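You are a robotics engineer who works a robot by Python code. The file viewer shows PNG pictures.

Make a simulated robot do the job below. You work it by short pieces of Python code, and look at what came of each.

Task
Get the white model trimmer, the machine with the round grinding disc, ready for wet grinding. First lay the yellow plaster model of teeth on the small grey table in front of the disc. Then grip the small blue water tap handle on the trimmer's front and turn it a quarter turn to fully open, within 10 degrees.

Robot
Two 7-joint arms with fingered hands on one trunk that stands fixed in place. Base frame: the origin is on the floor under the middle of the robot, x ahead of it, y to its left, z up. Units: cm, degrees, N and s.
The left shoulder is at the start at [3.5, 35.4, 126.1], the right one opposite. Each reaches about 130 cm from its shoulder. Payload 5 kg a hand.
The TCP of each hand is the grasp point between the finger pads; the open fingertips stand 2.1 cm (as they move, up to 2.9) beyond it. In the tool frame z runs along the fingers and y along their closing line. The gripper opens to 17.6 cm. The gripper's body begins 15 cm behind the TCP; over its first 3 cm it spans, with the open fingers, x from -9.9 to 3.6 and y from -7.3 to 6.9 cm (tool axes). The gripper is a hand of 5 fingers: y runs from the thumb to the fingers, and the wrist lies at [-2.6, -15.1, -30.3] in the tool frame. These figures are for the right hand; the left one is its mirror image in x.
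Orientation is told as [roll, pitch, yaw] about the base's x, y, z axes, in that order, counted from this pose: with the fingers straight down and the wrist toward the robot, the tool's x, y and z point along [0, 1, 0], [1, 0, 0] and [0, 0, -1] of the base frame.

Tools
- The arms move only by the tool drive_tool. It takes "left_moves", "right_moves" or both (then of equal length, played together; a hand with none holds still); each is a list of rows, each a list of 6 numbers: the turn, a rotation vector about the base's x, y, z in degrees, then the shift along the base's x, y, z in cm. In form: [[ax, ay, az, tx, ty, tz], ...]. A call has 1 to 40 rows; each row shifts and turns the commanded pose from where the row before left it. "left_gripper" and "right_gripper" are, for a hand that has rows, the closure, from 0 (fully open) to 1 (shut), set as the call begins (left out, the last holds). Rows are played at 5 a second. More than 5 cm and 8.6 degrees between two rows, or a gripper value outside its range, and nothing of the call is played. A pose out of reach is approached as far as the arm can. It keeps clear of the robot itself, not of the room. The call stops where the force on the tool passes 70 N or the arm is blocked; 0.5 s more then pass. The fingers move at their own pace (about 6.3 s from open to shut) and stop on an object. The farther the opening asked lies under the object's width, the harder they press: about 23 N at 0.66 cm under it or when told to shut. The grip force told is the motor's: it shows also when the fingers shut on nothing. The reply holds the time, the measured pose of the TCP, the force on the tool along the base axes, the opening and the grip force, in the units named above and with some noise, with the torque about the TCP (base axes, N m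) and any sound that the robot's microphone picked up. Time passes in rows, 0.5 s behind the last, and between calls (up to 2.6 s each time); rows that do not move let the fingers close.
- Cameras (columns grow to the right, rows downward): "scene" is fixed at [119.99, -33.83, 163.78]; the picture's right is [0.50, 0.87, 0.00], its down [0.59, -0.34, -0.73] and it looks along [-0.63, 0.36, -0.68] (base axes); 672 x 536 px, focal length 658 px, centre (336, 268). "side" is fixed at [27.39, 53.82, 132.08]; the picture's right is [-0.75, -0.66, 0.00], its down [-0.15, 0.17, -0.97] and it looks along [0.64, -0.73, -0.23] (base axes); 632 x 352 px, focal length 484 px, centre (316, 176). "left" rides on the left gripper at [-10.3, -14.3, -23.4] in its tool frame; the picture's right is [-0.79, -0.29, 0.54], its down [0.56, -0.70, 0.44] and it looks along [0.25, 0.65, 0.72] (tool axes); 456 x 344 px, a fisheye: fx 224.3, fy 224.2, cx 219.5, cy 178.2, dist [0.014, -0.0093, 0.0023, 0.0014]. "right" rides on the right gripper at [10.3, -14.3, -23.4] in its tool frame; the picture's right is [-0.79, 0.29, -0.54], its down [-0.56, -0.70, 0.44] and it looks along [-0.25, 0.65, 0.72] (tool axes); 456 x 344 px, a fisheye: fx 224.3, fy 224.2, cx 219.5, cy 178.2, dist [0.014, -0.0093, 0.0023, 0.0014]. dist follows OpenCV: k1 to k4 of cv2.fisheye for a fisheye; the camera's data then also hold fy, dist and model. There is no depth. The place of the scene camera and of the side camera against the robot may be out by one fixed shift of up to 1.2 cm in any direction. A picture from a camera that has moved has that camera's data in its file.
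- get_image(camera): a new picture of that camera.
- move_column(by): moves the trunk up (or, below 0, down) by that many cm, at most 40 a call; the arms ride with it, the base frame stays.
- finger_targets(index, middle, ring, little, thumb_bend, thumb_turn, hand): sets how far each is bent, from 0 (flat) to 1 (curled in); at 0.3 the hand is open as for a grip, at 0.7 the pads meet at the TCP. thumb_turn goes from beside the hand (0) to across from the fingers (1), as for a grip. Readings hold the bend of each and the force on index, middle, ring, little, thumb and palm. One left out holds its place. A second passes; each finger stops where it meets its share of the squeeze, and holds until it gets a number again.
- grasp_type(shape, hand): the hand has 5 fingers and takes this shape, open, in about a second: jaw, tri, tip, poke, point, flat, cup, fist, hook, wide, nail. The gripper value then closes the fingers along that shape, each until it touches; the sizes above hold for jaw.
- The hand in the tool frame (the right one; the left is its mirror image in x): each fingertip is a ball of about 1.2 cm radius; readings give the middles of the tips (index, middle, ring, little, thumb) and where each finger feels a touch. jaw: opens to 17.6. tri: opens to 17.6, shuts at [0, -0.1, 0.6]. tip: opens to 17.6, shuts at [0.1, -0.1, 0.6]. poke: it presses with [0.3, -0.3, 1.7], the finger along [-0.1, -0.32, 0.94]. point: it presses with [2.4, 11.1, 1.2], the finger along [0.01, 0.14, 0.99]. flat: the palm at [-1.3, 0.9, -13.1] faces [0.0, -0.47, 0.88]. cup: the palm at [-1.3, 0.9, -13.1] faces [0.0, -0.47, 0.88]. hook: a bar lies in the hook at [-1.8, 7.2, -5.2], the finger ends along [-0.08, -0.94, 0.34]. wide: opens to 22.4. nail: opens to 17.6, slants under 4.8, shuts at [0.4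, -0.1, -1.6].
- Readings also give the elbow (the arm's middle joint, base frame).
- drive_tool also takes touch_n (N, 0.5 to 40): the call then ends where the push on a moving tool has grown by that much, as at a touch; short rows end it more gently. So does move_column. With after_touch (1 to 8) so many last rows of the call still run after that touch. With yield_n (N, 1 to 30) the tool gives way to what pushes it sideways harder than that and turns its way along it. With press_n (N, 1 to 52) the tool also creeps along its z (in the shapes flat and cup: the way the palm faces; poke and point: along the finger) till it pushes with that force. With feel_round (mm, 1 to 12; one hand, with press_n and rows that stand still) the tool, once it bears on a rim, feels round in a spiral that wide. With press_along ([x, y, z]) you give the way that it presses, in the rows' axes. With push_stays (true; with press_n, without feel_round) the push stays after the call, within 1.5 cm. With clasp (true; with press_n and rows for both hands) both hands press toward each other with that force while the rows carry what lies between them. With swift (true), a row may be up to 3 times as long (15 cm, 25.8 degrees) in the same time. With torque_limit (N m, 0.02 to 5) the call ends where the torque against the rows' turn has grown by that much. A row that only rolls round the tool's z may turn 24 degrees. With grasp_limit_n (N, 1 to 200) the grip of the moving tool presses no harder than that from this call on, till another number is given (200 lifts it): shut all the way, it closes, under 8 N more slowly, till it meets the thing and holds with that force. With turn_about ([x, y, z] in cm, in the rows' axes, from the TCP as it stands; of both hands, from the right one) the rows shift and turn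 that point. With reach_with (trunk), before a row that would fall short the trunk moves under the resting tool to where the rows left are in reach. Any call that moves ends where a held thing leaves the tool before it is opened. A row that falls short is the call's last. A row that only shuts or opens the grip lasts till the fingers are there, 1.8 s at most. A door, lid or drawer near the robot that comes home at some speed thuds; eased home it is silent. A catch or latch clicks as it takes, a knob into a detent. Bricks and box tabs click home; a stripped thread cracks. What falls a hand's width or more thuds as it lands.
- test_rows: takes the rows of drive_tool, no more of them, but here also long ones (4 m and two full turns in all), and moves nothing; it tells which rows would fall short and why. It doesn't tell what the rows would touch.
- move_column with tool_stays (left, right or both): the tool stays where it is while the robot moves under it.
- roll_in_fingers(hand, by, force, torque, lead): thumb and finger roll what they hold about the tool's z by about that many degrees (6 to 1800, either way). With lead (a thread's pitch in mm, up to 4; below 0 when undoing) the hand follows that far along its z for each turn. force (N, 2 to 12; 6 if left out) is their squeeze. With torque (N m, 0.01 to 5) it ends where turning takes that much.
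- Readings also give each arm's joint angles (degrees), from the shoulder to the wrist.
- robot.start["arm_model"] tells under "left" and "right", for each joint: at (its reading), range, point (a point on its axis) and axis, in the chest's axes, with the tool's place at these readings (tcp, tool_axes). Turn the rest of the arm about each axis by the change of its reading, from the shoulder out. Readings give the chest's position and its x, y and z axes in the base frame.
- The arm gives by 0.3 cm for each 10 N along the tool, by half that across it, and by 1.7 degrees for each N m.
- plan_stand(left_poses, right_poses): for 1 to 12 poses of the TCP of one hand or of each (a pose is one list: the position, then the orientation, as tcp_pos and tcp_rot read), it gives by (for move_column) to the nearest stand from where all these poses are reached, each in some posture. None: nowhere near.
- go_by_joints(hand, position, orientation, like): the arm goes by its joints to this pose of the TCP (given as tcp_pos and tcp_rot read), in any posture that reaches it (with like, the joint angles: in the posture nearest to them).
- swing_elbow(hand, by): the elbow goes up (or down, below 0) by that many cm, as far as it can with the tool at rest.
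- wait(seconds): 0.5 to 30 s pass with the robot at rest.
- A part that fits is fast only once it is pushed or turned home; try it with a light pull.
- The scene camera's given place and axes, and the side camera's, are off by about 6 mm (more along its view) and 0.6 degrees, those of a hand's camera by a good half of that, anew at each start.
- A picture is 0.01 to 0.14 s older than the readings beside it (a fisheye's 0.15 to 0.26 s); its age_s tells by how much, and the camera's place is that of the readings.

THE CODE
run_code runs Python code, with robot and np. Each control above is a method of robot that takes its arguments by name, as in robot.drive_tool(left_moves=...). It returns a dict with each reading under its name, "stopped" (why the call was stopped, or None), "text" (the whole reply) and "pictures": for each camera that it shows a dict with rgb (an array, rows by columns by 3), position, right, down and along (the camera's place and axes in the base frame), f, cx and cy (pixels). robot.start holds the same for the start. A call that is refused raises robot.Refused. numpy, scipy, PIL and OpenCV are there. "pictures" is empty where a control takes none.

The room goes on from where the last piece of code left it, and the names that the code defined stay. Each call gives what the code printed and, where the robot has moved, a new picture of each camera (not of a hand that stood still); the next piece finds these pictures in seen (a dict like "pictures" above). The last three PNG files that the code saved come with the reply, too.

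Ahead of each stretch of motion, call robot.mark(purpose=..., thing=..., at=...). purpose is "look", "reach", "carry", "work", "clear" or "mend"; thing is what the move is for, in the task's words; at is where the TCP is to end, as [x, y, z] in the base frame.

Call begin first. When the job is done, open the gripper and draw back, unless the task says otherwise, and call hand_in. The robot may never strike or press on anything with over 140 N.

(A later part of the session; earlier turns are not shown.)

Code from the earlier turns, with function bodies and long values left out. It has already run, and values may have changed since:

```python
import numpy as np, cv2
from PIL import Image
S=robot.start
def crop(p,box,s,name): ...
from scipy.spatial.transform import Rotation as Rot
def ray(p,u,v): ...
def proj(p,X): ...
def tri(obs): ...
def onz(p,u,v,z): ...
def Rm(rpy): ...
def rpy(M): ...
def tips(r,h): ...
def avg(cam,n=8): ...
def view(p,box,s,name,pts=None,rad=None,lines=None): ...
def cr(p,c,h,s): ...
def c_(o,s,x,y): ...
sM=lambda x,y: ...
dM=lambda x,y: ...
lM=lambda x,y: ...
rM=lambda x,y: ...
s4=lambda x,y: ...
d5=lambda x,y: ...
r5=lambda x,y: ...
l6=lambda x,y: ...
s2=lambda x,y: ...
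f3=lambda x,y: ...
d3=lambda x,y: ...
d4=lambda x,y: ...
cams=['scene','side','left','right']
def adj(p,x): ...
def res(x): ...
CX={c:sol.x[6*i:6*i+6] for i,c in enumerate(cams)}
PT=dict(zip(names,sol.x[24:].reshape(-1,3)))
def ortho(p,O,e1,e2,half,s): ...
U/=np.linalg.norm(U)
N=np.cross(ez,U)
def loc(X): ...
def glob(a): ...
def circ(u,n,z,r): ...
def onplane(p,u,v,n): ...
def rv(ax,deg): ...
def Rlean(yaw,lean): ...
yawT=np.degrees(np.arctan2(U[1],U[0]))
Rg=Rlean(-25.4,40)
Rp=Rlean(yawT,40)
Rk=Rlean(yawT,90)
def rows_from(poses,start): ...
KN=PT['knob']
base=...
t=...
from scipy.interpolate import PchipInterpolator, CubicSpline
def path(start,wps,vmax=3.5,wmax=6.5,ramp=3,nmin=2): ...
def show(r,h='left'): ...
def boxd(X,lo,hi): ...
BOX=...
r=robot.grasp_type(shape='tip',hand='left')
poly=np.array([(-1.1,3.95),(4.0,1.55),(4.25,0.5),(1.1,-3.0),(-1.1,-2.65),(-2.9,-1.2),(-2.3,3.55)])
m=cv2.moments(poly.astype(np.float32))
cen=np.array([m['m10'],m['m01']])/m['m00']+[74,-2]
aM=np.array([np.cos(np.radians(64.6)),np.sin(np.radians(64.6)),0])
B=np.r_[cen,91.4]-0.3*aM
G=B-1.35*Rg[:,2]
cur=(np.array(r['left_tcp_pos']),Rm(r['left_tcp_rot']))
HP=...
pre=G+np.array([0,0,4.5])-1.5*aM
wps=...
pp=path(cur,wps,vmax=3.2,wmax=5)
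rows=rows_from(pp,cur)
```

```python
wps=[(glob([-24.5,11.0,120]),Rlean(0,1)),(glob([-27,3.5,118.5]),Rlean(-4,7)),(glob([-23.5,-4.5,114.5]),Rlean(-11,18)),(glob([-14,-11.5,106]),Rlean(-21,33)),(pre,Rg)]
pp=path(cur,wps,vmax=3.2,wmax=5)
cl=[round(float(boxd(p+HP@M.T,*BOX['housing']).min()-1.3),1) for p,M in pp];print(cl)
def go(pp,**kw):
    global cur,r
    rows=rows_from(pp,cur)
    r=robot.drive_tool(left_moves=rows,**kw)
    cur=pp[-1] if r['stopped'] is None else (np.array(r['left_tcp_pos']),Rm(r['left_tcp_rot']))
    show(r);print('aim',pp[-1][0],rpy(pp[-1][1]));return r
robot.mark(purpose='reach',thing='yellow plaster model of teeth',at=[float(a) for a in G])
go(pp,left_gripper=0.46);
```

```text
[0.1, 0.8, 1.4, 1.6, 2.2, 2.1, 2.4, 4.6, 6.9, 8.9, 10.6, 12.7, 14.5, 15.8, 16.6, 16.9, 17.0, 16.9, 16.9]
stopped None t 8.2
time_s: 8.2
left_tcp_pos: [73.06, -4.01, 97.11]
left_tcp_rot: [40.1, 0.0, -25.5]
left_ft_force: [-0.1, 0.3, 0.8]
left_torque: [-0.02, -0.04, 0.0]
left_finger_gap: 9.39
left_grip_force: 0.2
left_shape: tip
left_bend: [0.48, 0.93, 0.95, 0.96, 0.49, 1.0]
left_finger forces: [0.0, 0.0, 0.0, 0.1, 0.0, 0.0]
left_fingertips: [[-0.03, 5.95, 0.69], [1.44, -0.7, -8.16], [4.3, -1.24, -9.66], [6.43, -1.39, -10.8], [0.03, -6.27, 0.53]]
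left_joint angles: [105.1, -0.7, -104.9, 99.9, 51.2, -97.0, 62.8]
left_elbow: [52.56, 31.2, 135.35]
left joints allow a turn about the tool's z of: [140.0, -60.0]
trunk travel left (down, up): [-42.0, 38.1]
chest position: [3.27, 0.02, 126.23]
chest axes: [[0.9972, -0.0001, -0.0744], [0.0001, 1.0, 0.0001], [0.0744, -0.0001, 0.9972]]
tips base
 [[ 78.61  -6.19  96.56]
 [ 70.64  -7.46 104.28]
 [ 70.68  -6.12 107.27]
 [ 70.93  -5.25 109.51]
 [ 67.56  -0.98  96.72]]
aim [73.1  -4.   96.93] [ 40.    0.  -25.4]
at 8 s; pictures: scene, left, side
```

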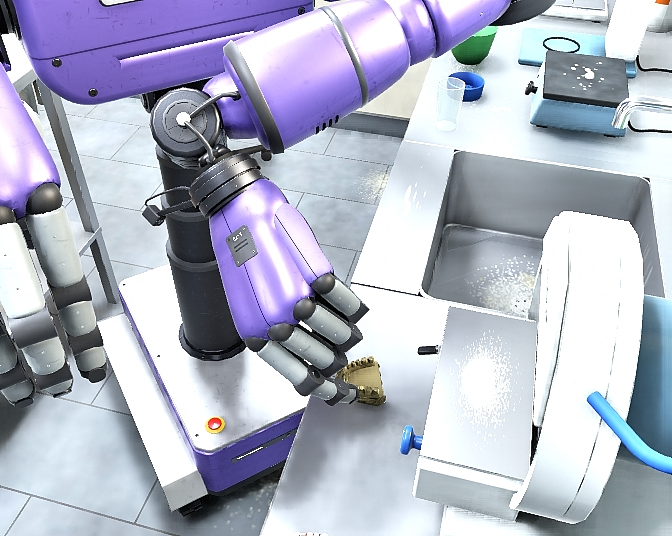

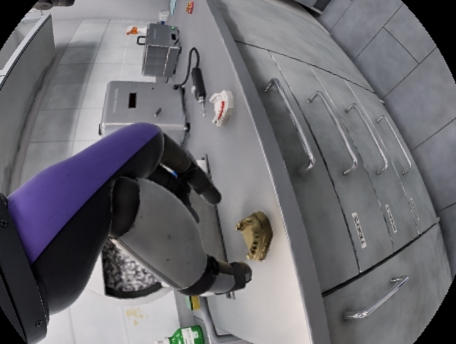

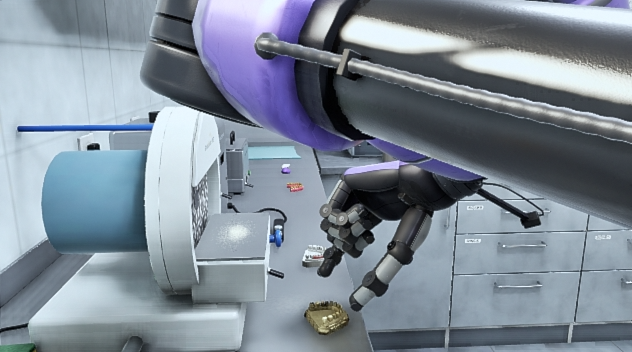

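```python
def snap(n=3):
    return {c:adj(avg(c,n)[0],CX[c]) for c in cams}
def vimg(p,X,half,size,pts=None,rad=None,lines=None,gam=1):
    c=proj(p,X)[0];h=int(round(half*p['f']/np.linalg.norm(X-p['position'])));s=size/(2*h)
    o=np.round(c).astype(int)-h
    im=np.array(Image.fromarray(p['rgb']).crop((o[0],o[1],o[0]+2*h,o[1]+2*h)).resize((size,size),Image.BICUBIC))
    im=np.ascontiguousarray((255*(im/255.)**gam).astype(np.uint8))
    f=lambda X:((proj(p,X)-o+0.5)*s-0.5)
    if pts is not None:
        for Y,q in zip(np.atleast_2d(pts),f(pts)):
            rr=3 if rad is None else int(rad*p['f']/np.linalg.norm(Y-p['position'])*s)
            cv2.circle(im,(int(round(q[0])),int(round(q[1]))),rr,(255,0,0),1,cv2.LINE_AA)
    for l in lines or []: cv2.polylines(im,[np.round(f(l)).astype(np.int32)],False,(0,220,0),1,cv2.LINE_AA)
    return im
def quad(Q,X,half,name,**kw):
    ims=[vimg(Q[c],np.array(X),half,640,**kw) for c in cams]
    Image.fromarray(np.r_[np.concatenate(ims[:2],1),np.concatenate(ims[2:],1)]).save(name)
Q1=snap();r1=r
pl=lambda z:np.c_[np.r_[poly,poly[:1]]+[74,-2],np.full(8,z)]
quad(Q1,[73.5,-2.5,94],8,'a.png',pts=tips(r,'left')[[0,4]],rad=1.2,lines=[pl(90),pl(91.5)],gam=.7)
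```

```text
at 8 s; pictures: a.png
```

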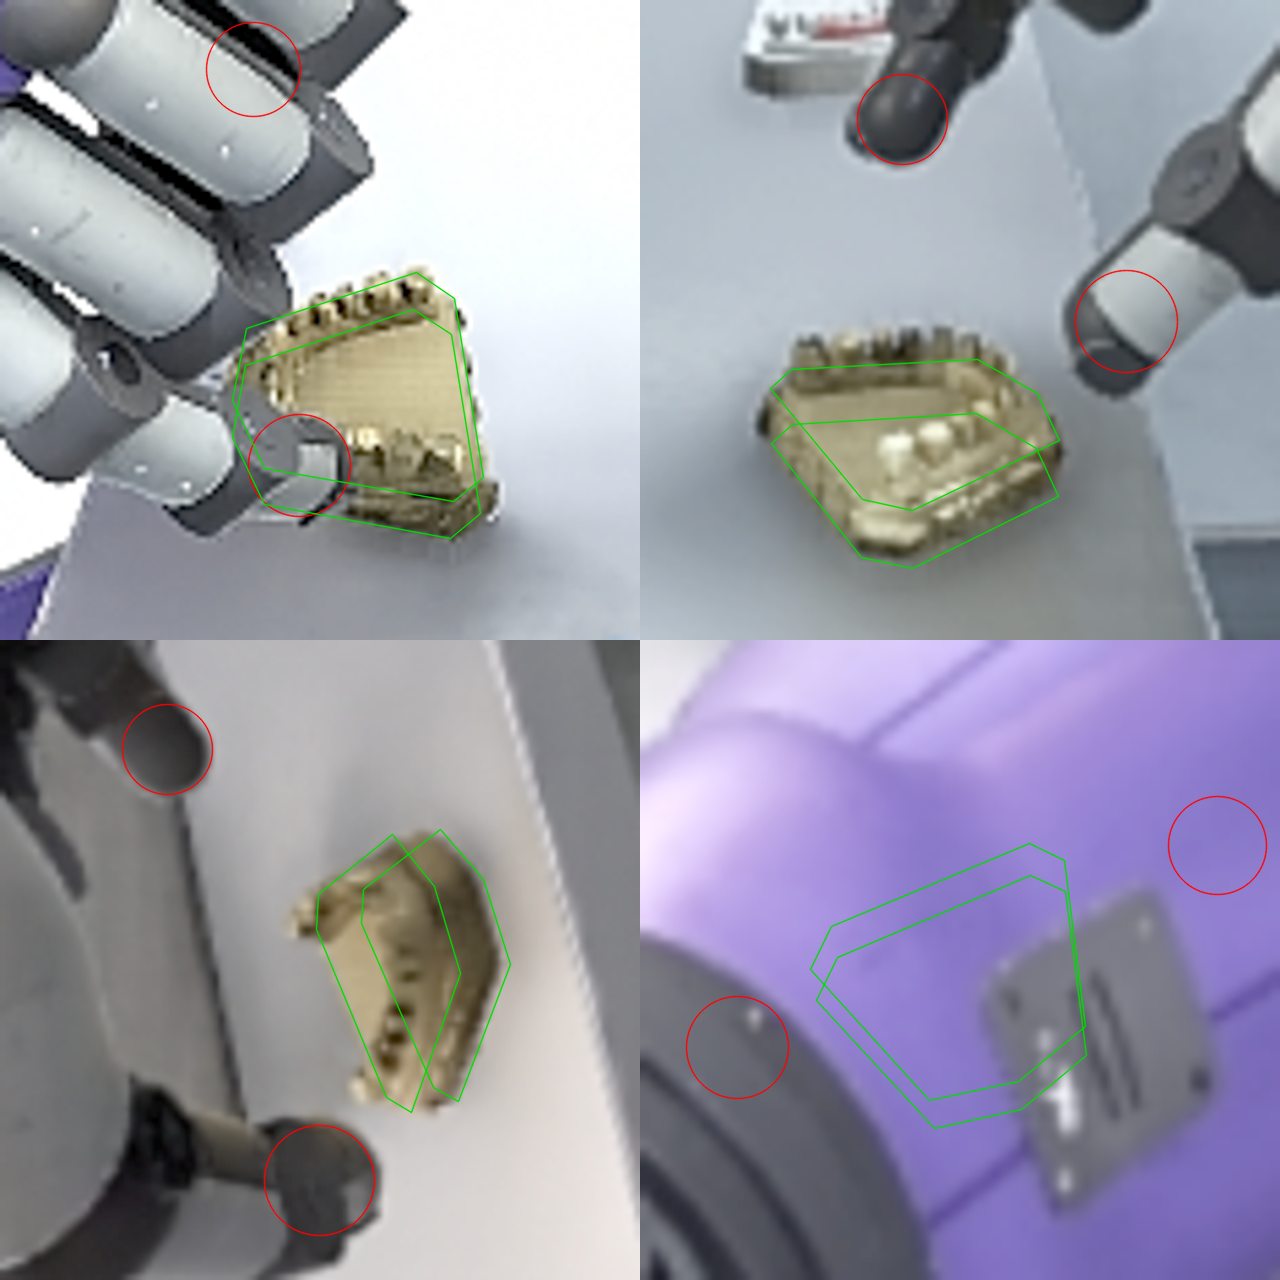

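```python
cur=(cur[0]+[0,0,.1],cur[1])
B=np.r_[cen,91.5]-0.25*aM
G=B-0.6*Rg[:,2]+0.16*Rg[:,1];print(G)
pp=path(cur,[(G,Rg)],vmax=0.7,ramp=1)
go(pp,touch_n=4);
Q2=snap()
quad(Q2,[74,-2,92],7,'a.png',pts=tips(r,'left')[[0,4]],rad=1.2,gam=.7)
```

```text
[74.12 -2.23 91.96]
stopped None t 10.9
time_s: 10.9
left_tcp_pos: [74.02, -2.24, 91.93]
left_tcp_rot: [40.1, 0.1, -25.5]
left_ft_force: [-1.0, -0.9, 2.8]
left_torque: [0.08, 0.17, 0.03]
left_finger_gap: 9.43
left_grip_force: 0.1
left_shape: tip
left_bend: [0.48, 0.93, 0.95, 0.96, 0.49, 1.0]
left_finger forces: [0.1, 0.0, 0.1, 0.0, 2.5, 0.0]
left_fingertips: [[-0.02, 6.02, 0.62], [1.44, -0.7, -8.16], [4.3, -1.24, -9.66], [6.43, -1.39, -10.8], [0.03, -6.27, 0.53]]
left_touch: [-, -, -, -, [-0.6, -6.88, 2.1]]
left_joint angles: [102.0, 0.3, -108.2, 99.9, 47.7, -94.9, 64.4]
left_elbow: [53.03, 32.13, 132.24]
left joints allow a turn about the tool's z of: [140.0, -60.0]
trunk travel left (down, up): [-42.0, 38.1]
chest position: [3.27, 0.01, 126.24]
chest axes: [[0.9972, -0.0001, -0.0744], [0.0001, 1.0, 0.0001], [0.0744, -0.0001, 0.9972]]
tips base
 [[ 79.62  -4.48  91.43]
 [ 71.61  -5.69  99.1 ]
 [ 71.65  -4.36 102.09]
 [ 71.91  -3.49 104.34]
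 [ 68.52   0.79  91.55]]
aim [74.12 -2.23 91.96] [ 40.    0.  -25.4]
at 11 s; pictures: scene, left, side, a.png
```

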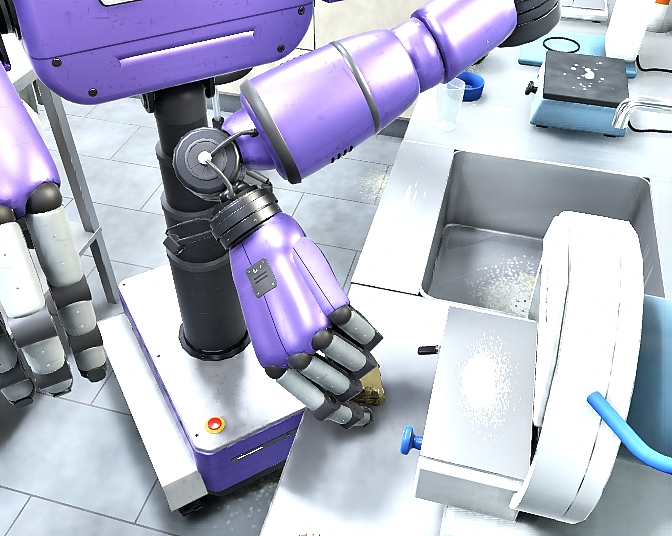

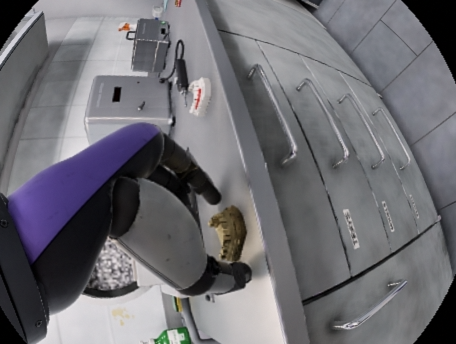

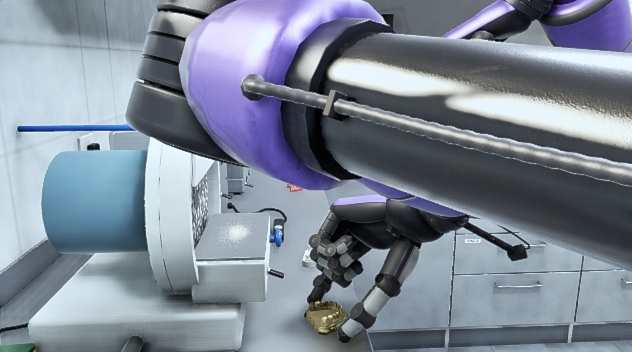

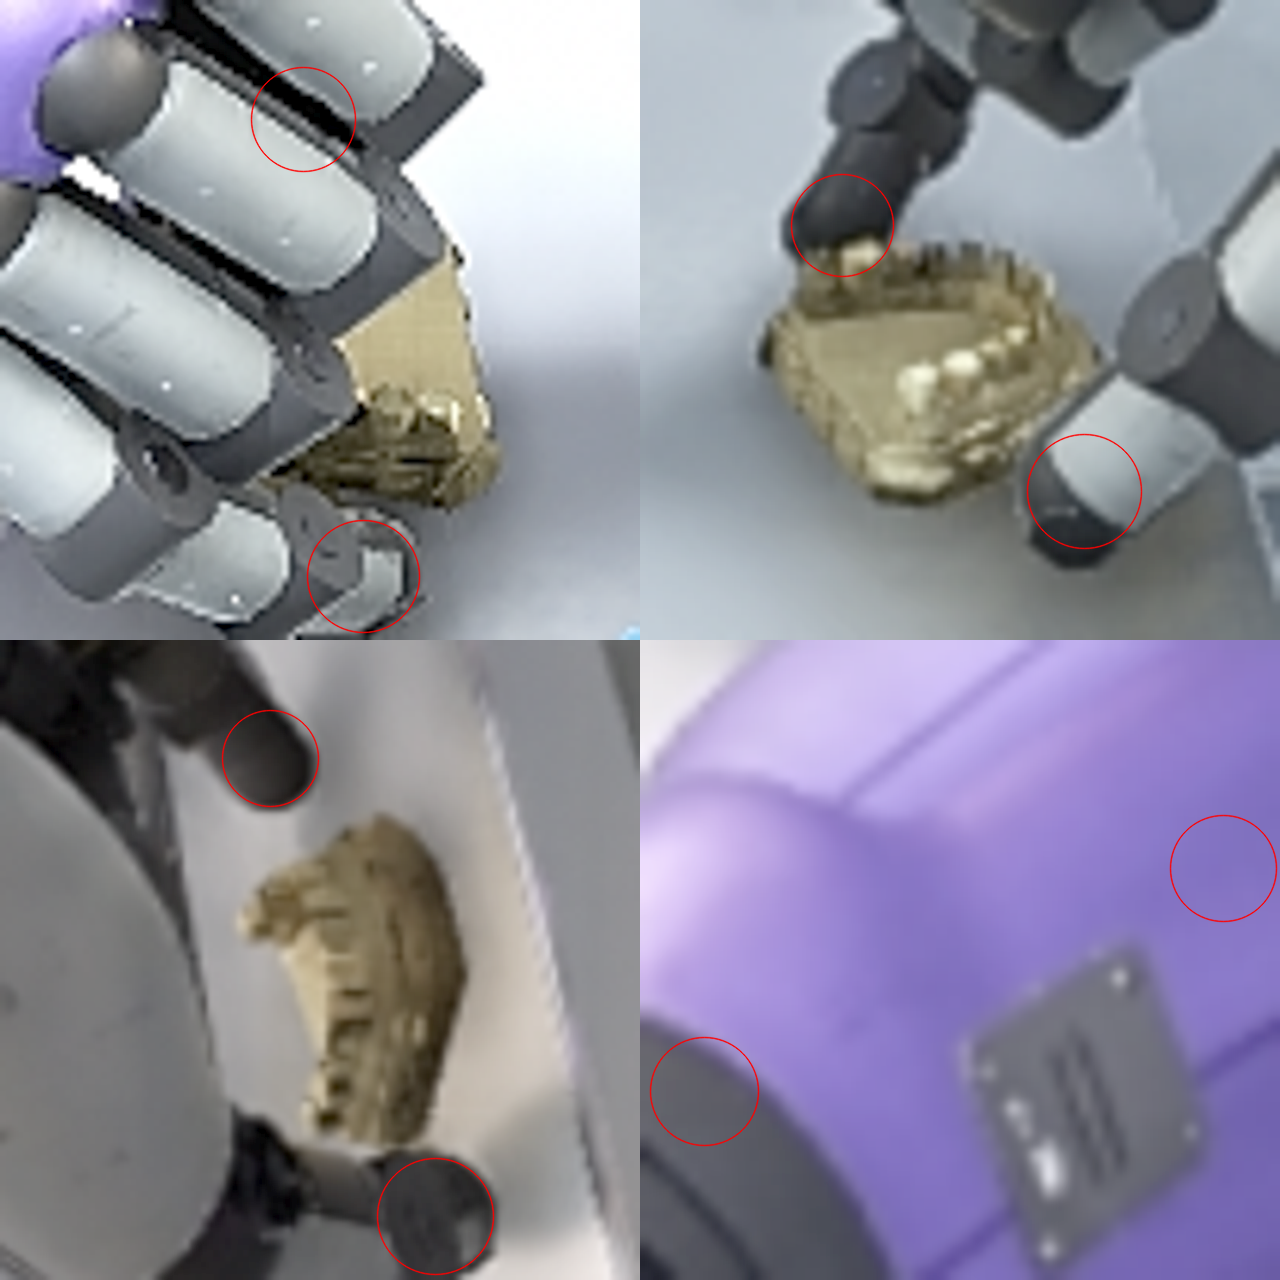

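```python
G2=G+[0.05,0,0.12]
go([(G2,Rg)]*7,left_gripper=1.0,grasp_limit_n=12);
Q3=snap()
quad(Q3,[74,-2,92],7,'a.png',pts=tips(r,'left')[[0,4]],rad=1.2,gam=.7)
```

```text
stopped None t 12.8
time_s: 12.8
left_tcp_pos: [73.95, -2.25, 92.13]
left_tcp_rot: [40.1, 0.0, -25.5]
left_ft_force: [-1.2, 0.6, 2.5]
left_mean force: [-0.15, 0.0, 1.74]
left_torque: [0.03, -0.02, 0.04]
left_finger_gap: 5.19
left_grip_force: 10.6
left_shape: tip
left_bend: [0.56, 0.93, 0.95, 0.96, 0.58, 1.0]
left_finger forces: [3.0, 0.0, 0.0, 0.0, 3.2, 0.0]
left_fingertips: [[-0.01, 4.12, 0.82], [1.51, -0.73, -8.32], [4.3, -1.24, -9.66], [6.43, -1.39, -10.8], [-0.03, -4.36, 0.58]]
left_touch: [[-0.06, 3.74, 1.59], -, -, -, [-0.26, -3.86, 1.47]]
left_joint angles: [102.1, 0.4, -108.2, 99.9, 47.7, -94.9, 64.4]
left_elbow: [53.14, 32.53, 132.32]
left joints allow a turn about the tool's z of: [140.0, -60.0]
trunk travel left (down, up): [-42.0, 38.1]
chest position: [3.25, 0.02, 126.24]
chest axes: [[0.9972, -0.0001, -0.0743], [0.0001, 1.0, 0.0001], [0.0743, -0.0001, 0.9972]]
tips base
 [[ 77.89  -3.55  91.5 ]
 [ 71.48  -5.73  99.47]
 [ 71.57  -4.36 102.29]
 [ 71.82  -3.49 104.53]
 [ 70.17  -0.06  91.67]]
aim [74.17 -2.23 92.08] [ 40.    0.  -25.4]
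at 13 s; pictures: scene, left, side, a.png
```

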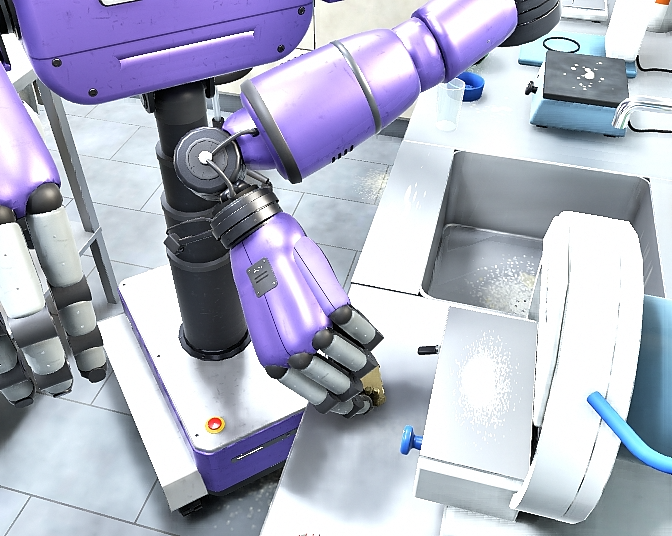

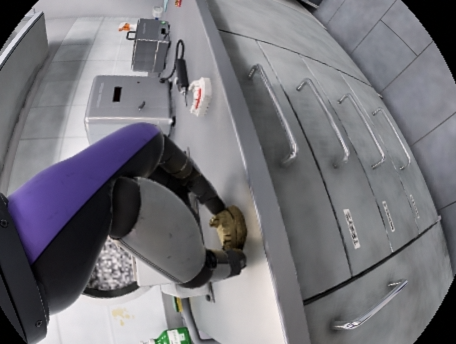

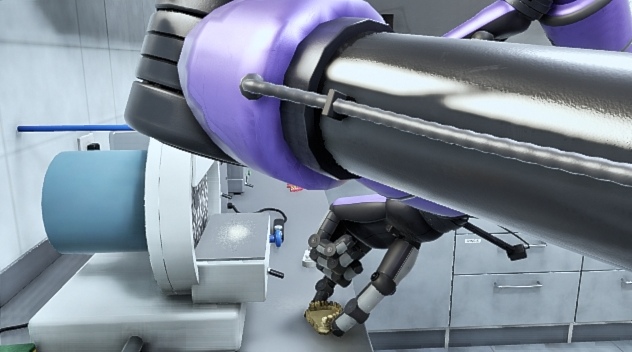

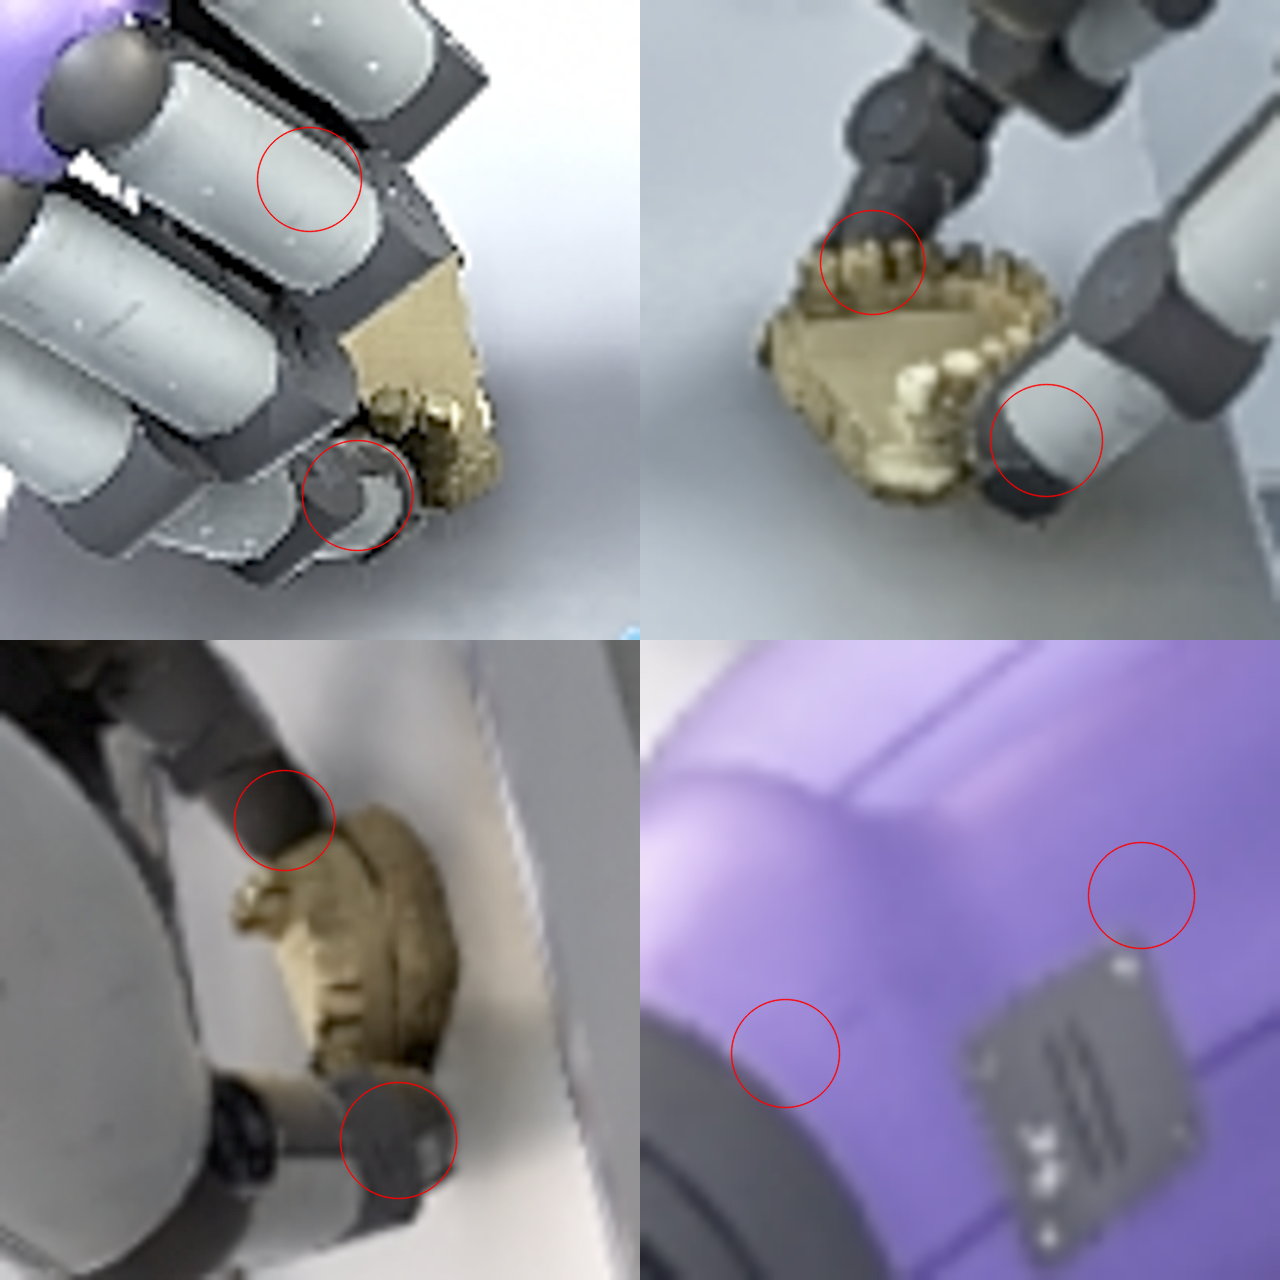

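```python
PLACE=glob([0,4.6,105.95])
robot.mark(purpose='carry',thing='yellow plaster model of teeth',at=[float(a) for a in PLACE])
go([(G2+[0,0,z],Rg) for z in (0.1,0.3,0.7,1.3,2.0)]);
Q4=snap()
quad(Q4,[74,-2,93],7,'a.png',pts=tips(r,'left')[[0,4]],rad=1.2,gam=.7)
```

```text
stopped None t 14.3
time_s: 14.3
left_tcp_pos: [74.31, -2.28, 94.08]
left_tcp_rot: [39.9, 0.0, -25.6]
left_ft_force: [-0.1, 1.0, -1.1]
left_torque: [-0.05, -0.01, -0.03]
left_finger_gap: 5.15
left_grip_force: 12.4
left_shape: tip
left_bend: [0.57, 1.0, 1.0, 1.0, 0.58, 1.0]
left_finger forces: [10.7, 0.0, 0.0, 0.0, 10.2, 0.1]
left_fingertips: [[-0.09, 4.04, 0.71], [1.55, -0.35, -10.29], [4.41, -0.64, -11.52], [6.46, -0.95, -12.32], [0.08, -4.14, 0.51]]
left_touch: [[0.12, 3.11, 0.98], -, -, -, [0.11, -3.14, 1.0]]
left_joint angles: [103.1, 1.0, -106.8, 100.4, 48.7, -95.4, 63.2]
left_elbow: [52.83, 32.85, 133.41]
left joints allow a turn about the tool's z of: [140.0, -60.0]
trunk travel left (down, up): [-42.0, 38.1]
chest position: [3.29, 0.02, 126.23]
chest axes: [[0.9972, 0.0, -0.0746], [0.0, 1.0, 0.0001], [0.0746, -0.0001, 0.9972]]
tips base
 [[ 78.12  -3.68  93.48]
 [ 71.66  -7.01 102.97]
 [ 72.    -5.62 105.75]
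 [ 72.18  -4.53 107.68]
 [ 70.74  -0.14  93.74]]
aim [74.17 -2.23 94.08] [ 40.    0.  -25.4]
at 14 s; pictures: scene, left, side, a.png
```

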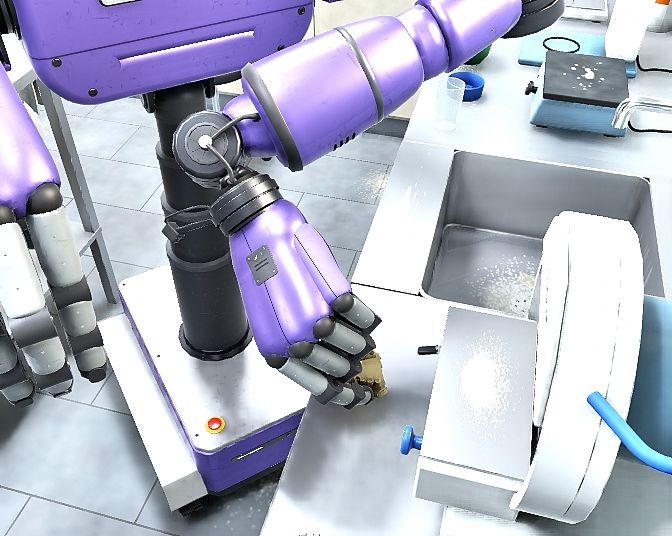

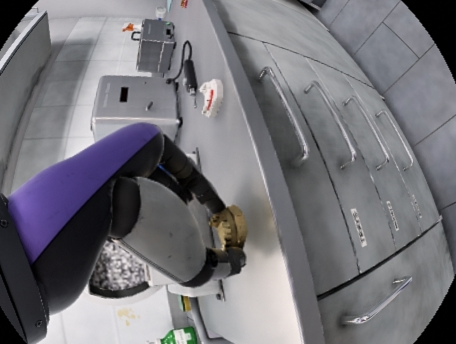

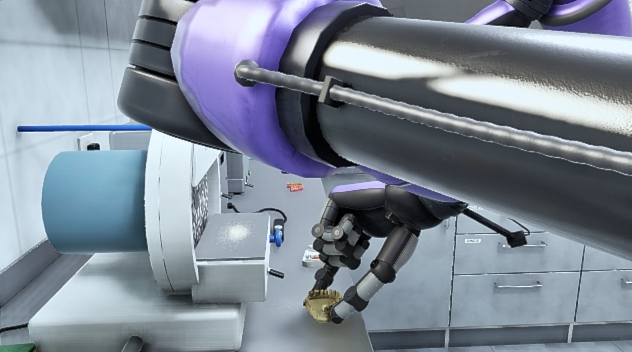

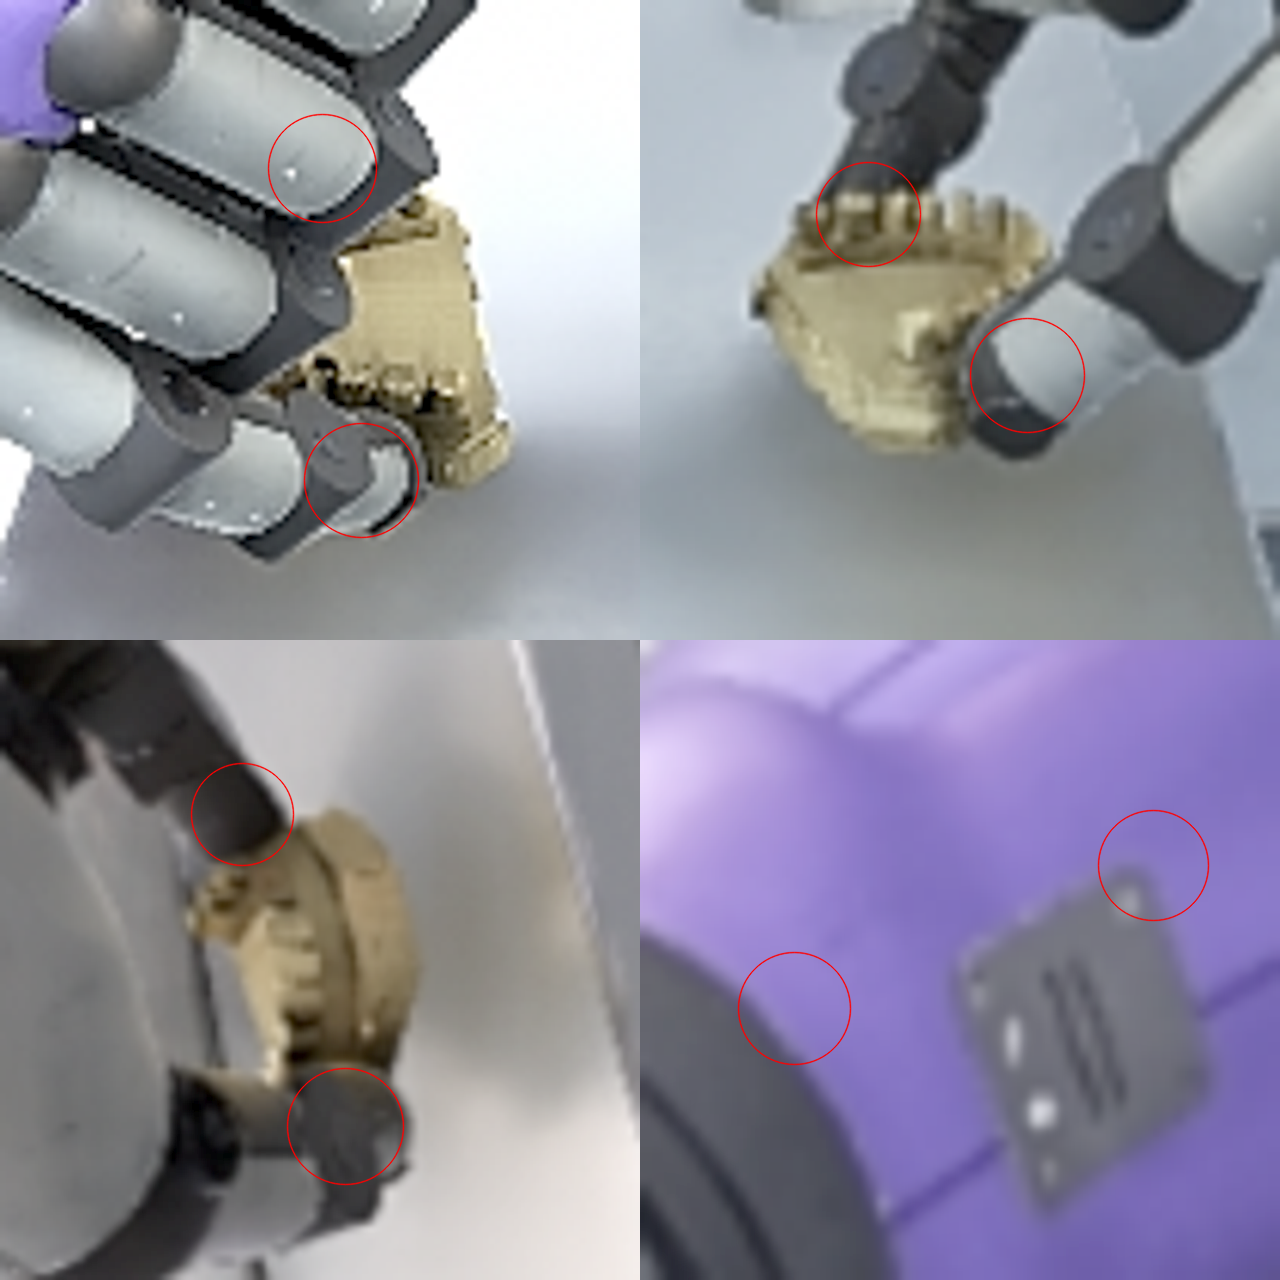

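```python
Xk,e=tri([(Q4['scene'],371,320),(Q4['side'],318,231)]);print('little PIP in tool',(Xk-np.array(r['left_tcp_pos']))@Rg,(Xk-np.array(r['left_tcp_pos']))@aM,e)
Rp=Rlean(yawT,42)
print(loc(cur[0]))
wps=[(glob([-4.5,-10.3,102]),Rlean(-35,41)),(glob([-2.6,-7,108.2]),Rlean(-42,42)),(glob([-1,-0.5,109]),Rp),(glob([0,4.6,107.6]),Rp)]
pp=path(cur,wps,vmax=2.2,wmax=4)
MP=(np.r_[pl(90),pl(92.7)]-G2)@Rg
HP2=np.array([[0,4.1,.7],[0,-4.1,.5],(Xk-np.array(r['left_tcp_pos']))@Rg])
for p,M in pp: print(loc(p),{k:(round(float(boxd(p+MP@M.T,*b).min()),1),round(float(boxd(p+HP2@M.T,*b).min()-1.5),1)) for k,b in BOX.items()})
ok=all(boxd(p+HP2@M.T,*BOX['housing']).min()>2.3 and boxd(p+MP@M.T,*BOX['table']).min()>1.0 for p,M in pp)
if ok:
    go(pp)
    Q5=snap()
    quad(Q5,glob([0,5,108]),10,'a.png',pts=tips(r,'left')[[0,4]],rad=1.2,lines=[np.array(r['left_tcp_pos'])+MP[:8]@Rm(r['left_tcp_rot']).T],gam=.8)
```

```text
little PIP in tool [ 8.27  1.82 -7.95] 1.226669950991445 [array([0.4, 0.1]), array([ 0.3, -0.1])]
[ -5.95 -10.44  94.08]
[ -5.86 -10.52  94.6 ] {'housing': (16.0, 16.7), 'table': (6.6, 7.5), 'switch': (5.3, 6.7), 'counter': (2.5, 2.6)}
[ -5.68 -10.64  95.65] {'housing': (16.1, 16.8), 'table': (6.7, 7.5), 'switch': (5.0, 6.8), 'counter': (3.6, 3.6)}
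[ -5.39 -10.71  97.22] {'housing': (16.2, 17.0), 'table': (6.9, 7.7), 'switch': (4.8, 6.6), 'counter': (5.1, 5.2)}
[ -4.99 -10.64  99.32] {'housing': (16.2, 17.1), 'table': (6.8, 7.8), 'switch': (5.2, 6.8), 'counter': (7.2, 7.3)}
[ -4.6 -10.4 101.4] {'housing': (16.1, 16.9), 'table': (6.7, 7.7), 'switch': (4.9, 6.5), 'counter': (9.3, 9.4)}
[ -4.22  -9.95 103.46] {'housing': (15.7, 16.6), 'table': (6.3, 7.4), 'switch': (4.3, 6.3), 'counter': (11.3, 11.4)}
[ -3.77  -9.21 105.41] {'housing': (15.0, 16.0), 'table': (5.6, 6.9), 'switch': (4.4, 6.3), 'counter': (13.3, 13.4)}
[ -3.2   -8.19 107.19] {'housing': (14.1, 15.1), 'table': (4.9, 6.4), 'switch': (5.1, 6.7), 'counter': (15.0, 15.2)}
[ -2.43  -6.61 108.32] {'housing': (12.6, 13.6), 'table': (4.1, 5.7), 'switch': (5.8, 6.7), 'counter': (16.1, 16.3)}
[ -1.85  -4.59 108.7 ] {'housing': (10.6, 11.6), 'table': (3.2, 4.5), 'switch': (6.1, 6.4), 'counter': (16.5, 16.7)}
[ -1.41  -2.51 108.92] {'housing': (8.6, 9.6), 'table': (3.1, 3.5), 'switch': (6.4, 6.5), 'counter': (16.7, 16.9)}
[ -0.98  -0.42 109.  ] {'housing': (6.5, 7.5), 'table': (3.2, 3.2), 'switch': (6.9, 6.6), 'counter': (16.8, 17.0)}
[ -0.55   1.65 108.7 ] {'housing': (4.4, 5.4), 'table': (2.8, 2.9), 'switch': (6.9, 6.7), 'counter': (16.5, 16.7)}
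[ -0.26   3.14 108.22] {'housing': (2.9, 3.9), 'table': (2.2, 2.4), 'switch': (6.7, 6.8), 'counter': (16.0, 16.2)}
[ -0.08   4.12 107.82] {'housing': (2.0, 3.0), 'table': (1.8, 2.0), 'switch': (6.7, 7.0), 'counter': (15.6, 15.8)}
[ -0.    4.6 107.6] {'housing': (1.5, 2.5), 'table': (1.6, 1.8), 'switch': (6.8, 7.1), 'counter': (15.4, 15.6)}
stopped None t 17.9
time_s: 17.9
left_tcp_pos: [89.21, 4.24, 107.66]
left_tcp_rot: [42.1, 0.0, -45.2]
left_ft_force: [0.8, -0.6, -1.5]
left_torque: [-0.02, -0.01, 0.02]
left_finger_gap: 5.15
left_grip_force: 12.0
left_shape: tip
left_bend: [0.57, 1.0, 1.0, 1.0, 0.58, 1.0]
left_finger forces: [10.9, 0.1, 0.1, 0.0, 10.1, 0.1]
left_fingertips: [[-0.09, 4.04, 0.71], [1.55, -0.35, -10.29], [4.41, -0.64, -11.52], [6.46, -0.95, -12.32], [0.08, -4.14, 0.51]]
left_touch: [[0.13, 3.12, 0.99], -, -, -, [0.11, -3.1, 1.02]]
left_joint angles: [110.7, 16.0, -103.2, 97.0, 50.0, -71.5, 32.6]
left_elbow: [50.34, 45.88, 139.92]
left joints allow a turn about the tool's z of: [110.0, -120.0]
trunk travel left (down, up): [-42.0, 38.1]
chest position: [3.28, 0.02, 126.22]
chest axes: [[0.9972, 0.0, -0.0745], [0.0, 1.0, 0.0001], [0.0745, -0.0001, 0.9972]]
tips base
 [[ 92.35   1.66 107.07]
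 [ 84.88   0.44 116.33]
 [ 85.6    1.56 119.16]
 [ 86.08   2.47 121.13]
 [ 86.58   7.46 107.34]]
aim [ 89.03   4.17 107.6 ] [ 42.     0.   -45.14]
at 18 s; pictures: scene, left, side, a.png
```

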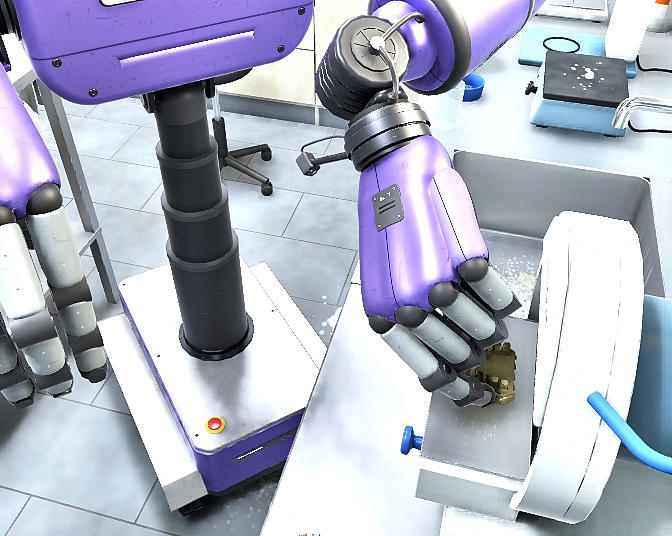

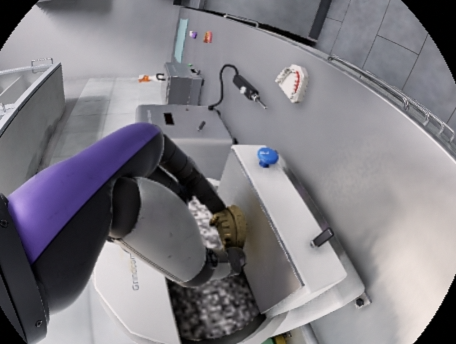

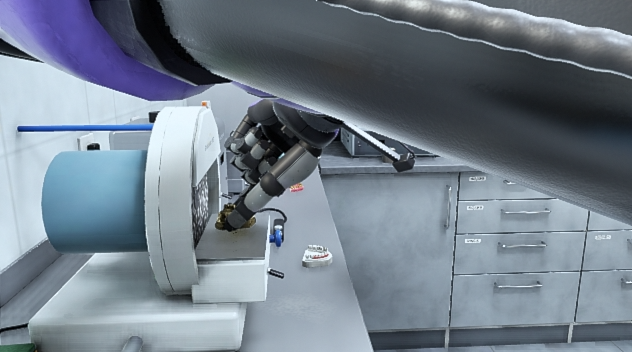

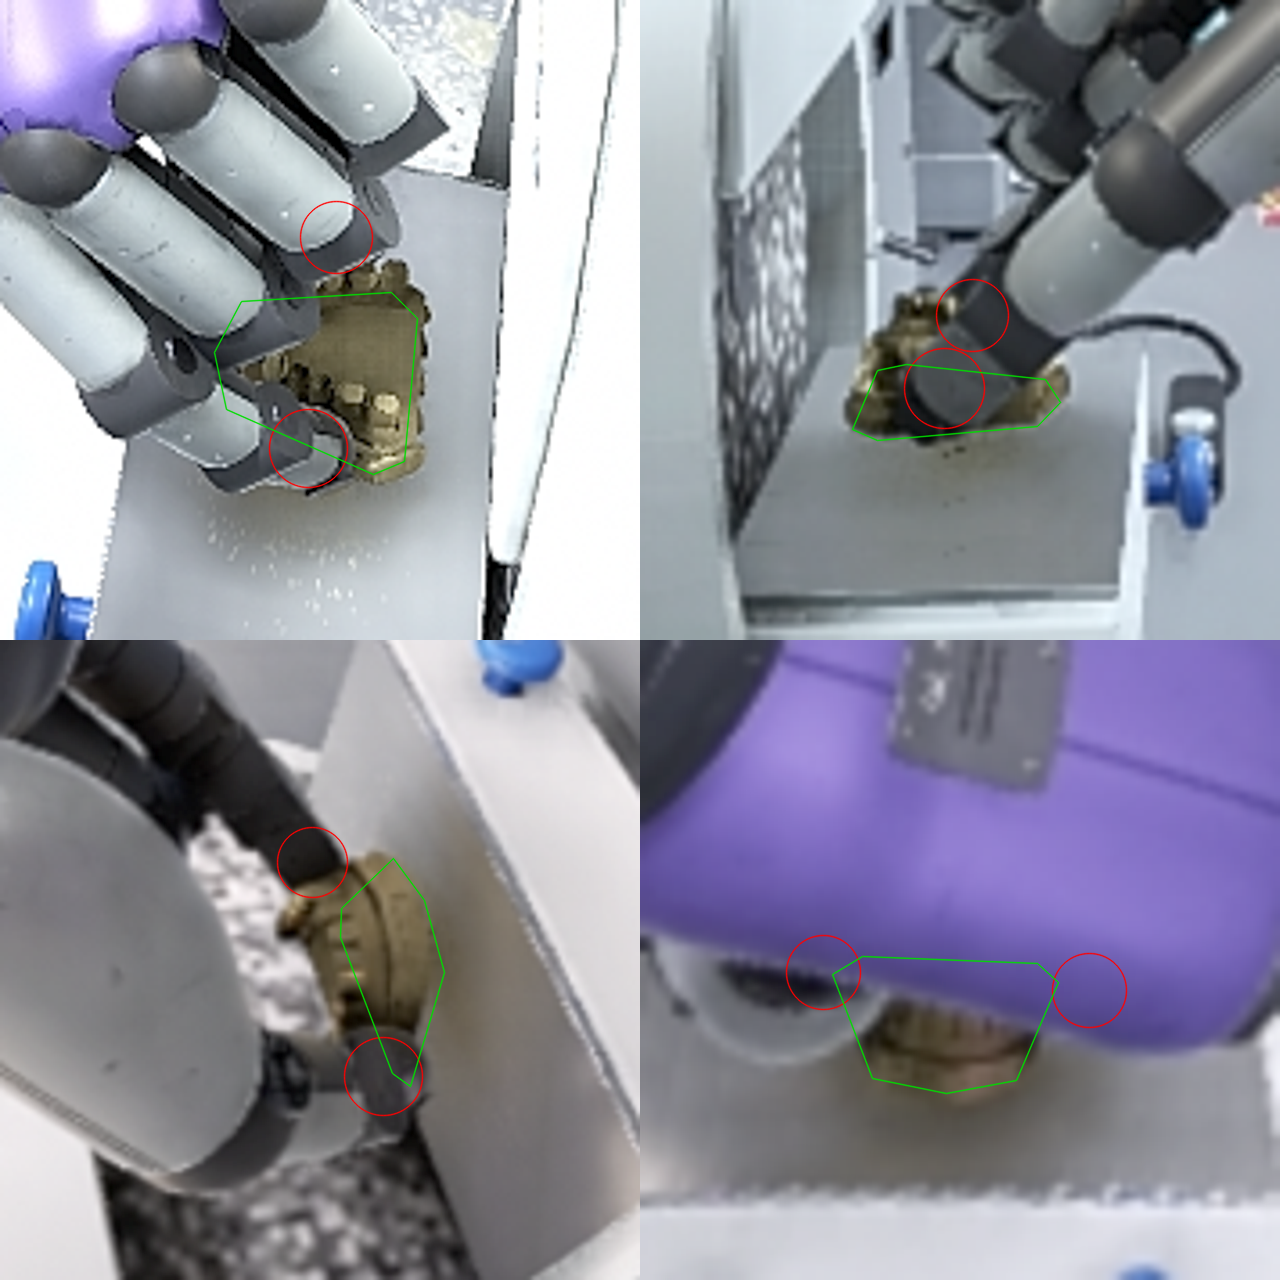

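```python
r5_=r
zs=[107.2,106.75,106.4,106.2,106.05,105.9,105.8,105.7,105.6]
ns=[4.7,4.8,4.9]+[4.9]*6
go([(glob([0,n,z]),Rp) for n,z in zip(ns,zs)],touch_n=3);
Q6=snap()
quad(Q6,glob([0,5,105]),8,'a.png',gam=.8)
ims=[vimg(Q['left'],KN,4,512,lines=[circ(7.06,-1.74,100.07,1.7)]) for Q in (Q5,Q6)]
Image.fromarray(np.concatenate(ims,1)).save('b.png')
```

```text
stopped stopped in row 8 (left hand): the force on the tool changed by as much as was asked; the commanded pose now lies on the row's line, as far along as the tool got t 20.0
time_s: 20.0
left_tcp_pos: [89.32, 4.41, 106.03]
left_tcp_rot: [42.2, -0.1, -45.3]
left_ft_force: [0.3, -0.9, 0.0]
left_torque: [-0.04, 0.0, -0.01]
left_finger_gap: 5.15
left_grip_force: 12.7
left_shape: tip
left_bend: [0.57, 1.0, 1.0, 1.0, 0.58, 1.0]
left_finger forces: [11.9, 0.0, 0.0, 0.1, 10.8, 0.1]
left_fingertips: [[0.05, 4.01, 0.75], [1.55, -0.35, -10.29], [4.41, -0.64, -11.52], [6.46, -0.95, -12.32], [0.08, -4.14, 0.51]]
left_touch: [[0.13, 3.15, 1.0], -, -, -, [0.08, -3.19, 1.05]]
left_joint angles: [109.4, 16.2, -103.6, 97.4, 48.3, -71.4, 33.5]
left_elbow: [50.8, 45.93, 138.89]
left joints allow a turn about the tool's z of: [110.0, -120.0]
trunk travel left (down, up): [-42.0, 38.1]
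chest position: [3.27, 0.03, 126.22]
chest axes: [[0.9972, 0.0, -0.0745], [0.0, 1.0, 0.0], [0.0745, 0.0, 0.9972]]
stopped in row 8 (left hand): the force on the tool changed by as much as was asked; the commanded pose now lies on the row's line, as far along as the tool got
tips base
 [[ 92.53   1.94 105.51]
 [ 84.97   0.62 114.69]
 [ 85.68   1.73 117.53]
 [ 86.15   2.65 119.49]
 [ 86.69   7.63 105.7 ]]
aim [ 89.24   4.38 105.6 ] [ 42.     0.   -45.14]
at 20 s; pictures: scene, left, side, a.png, b.png
```

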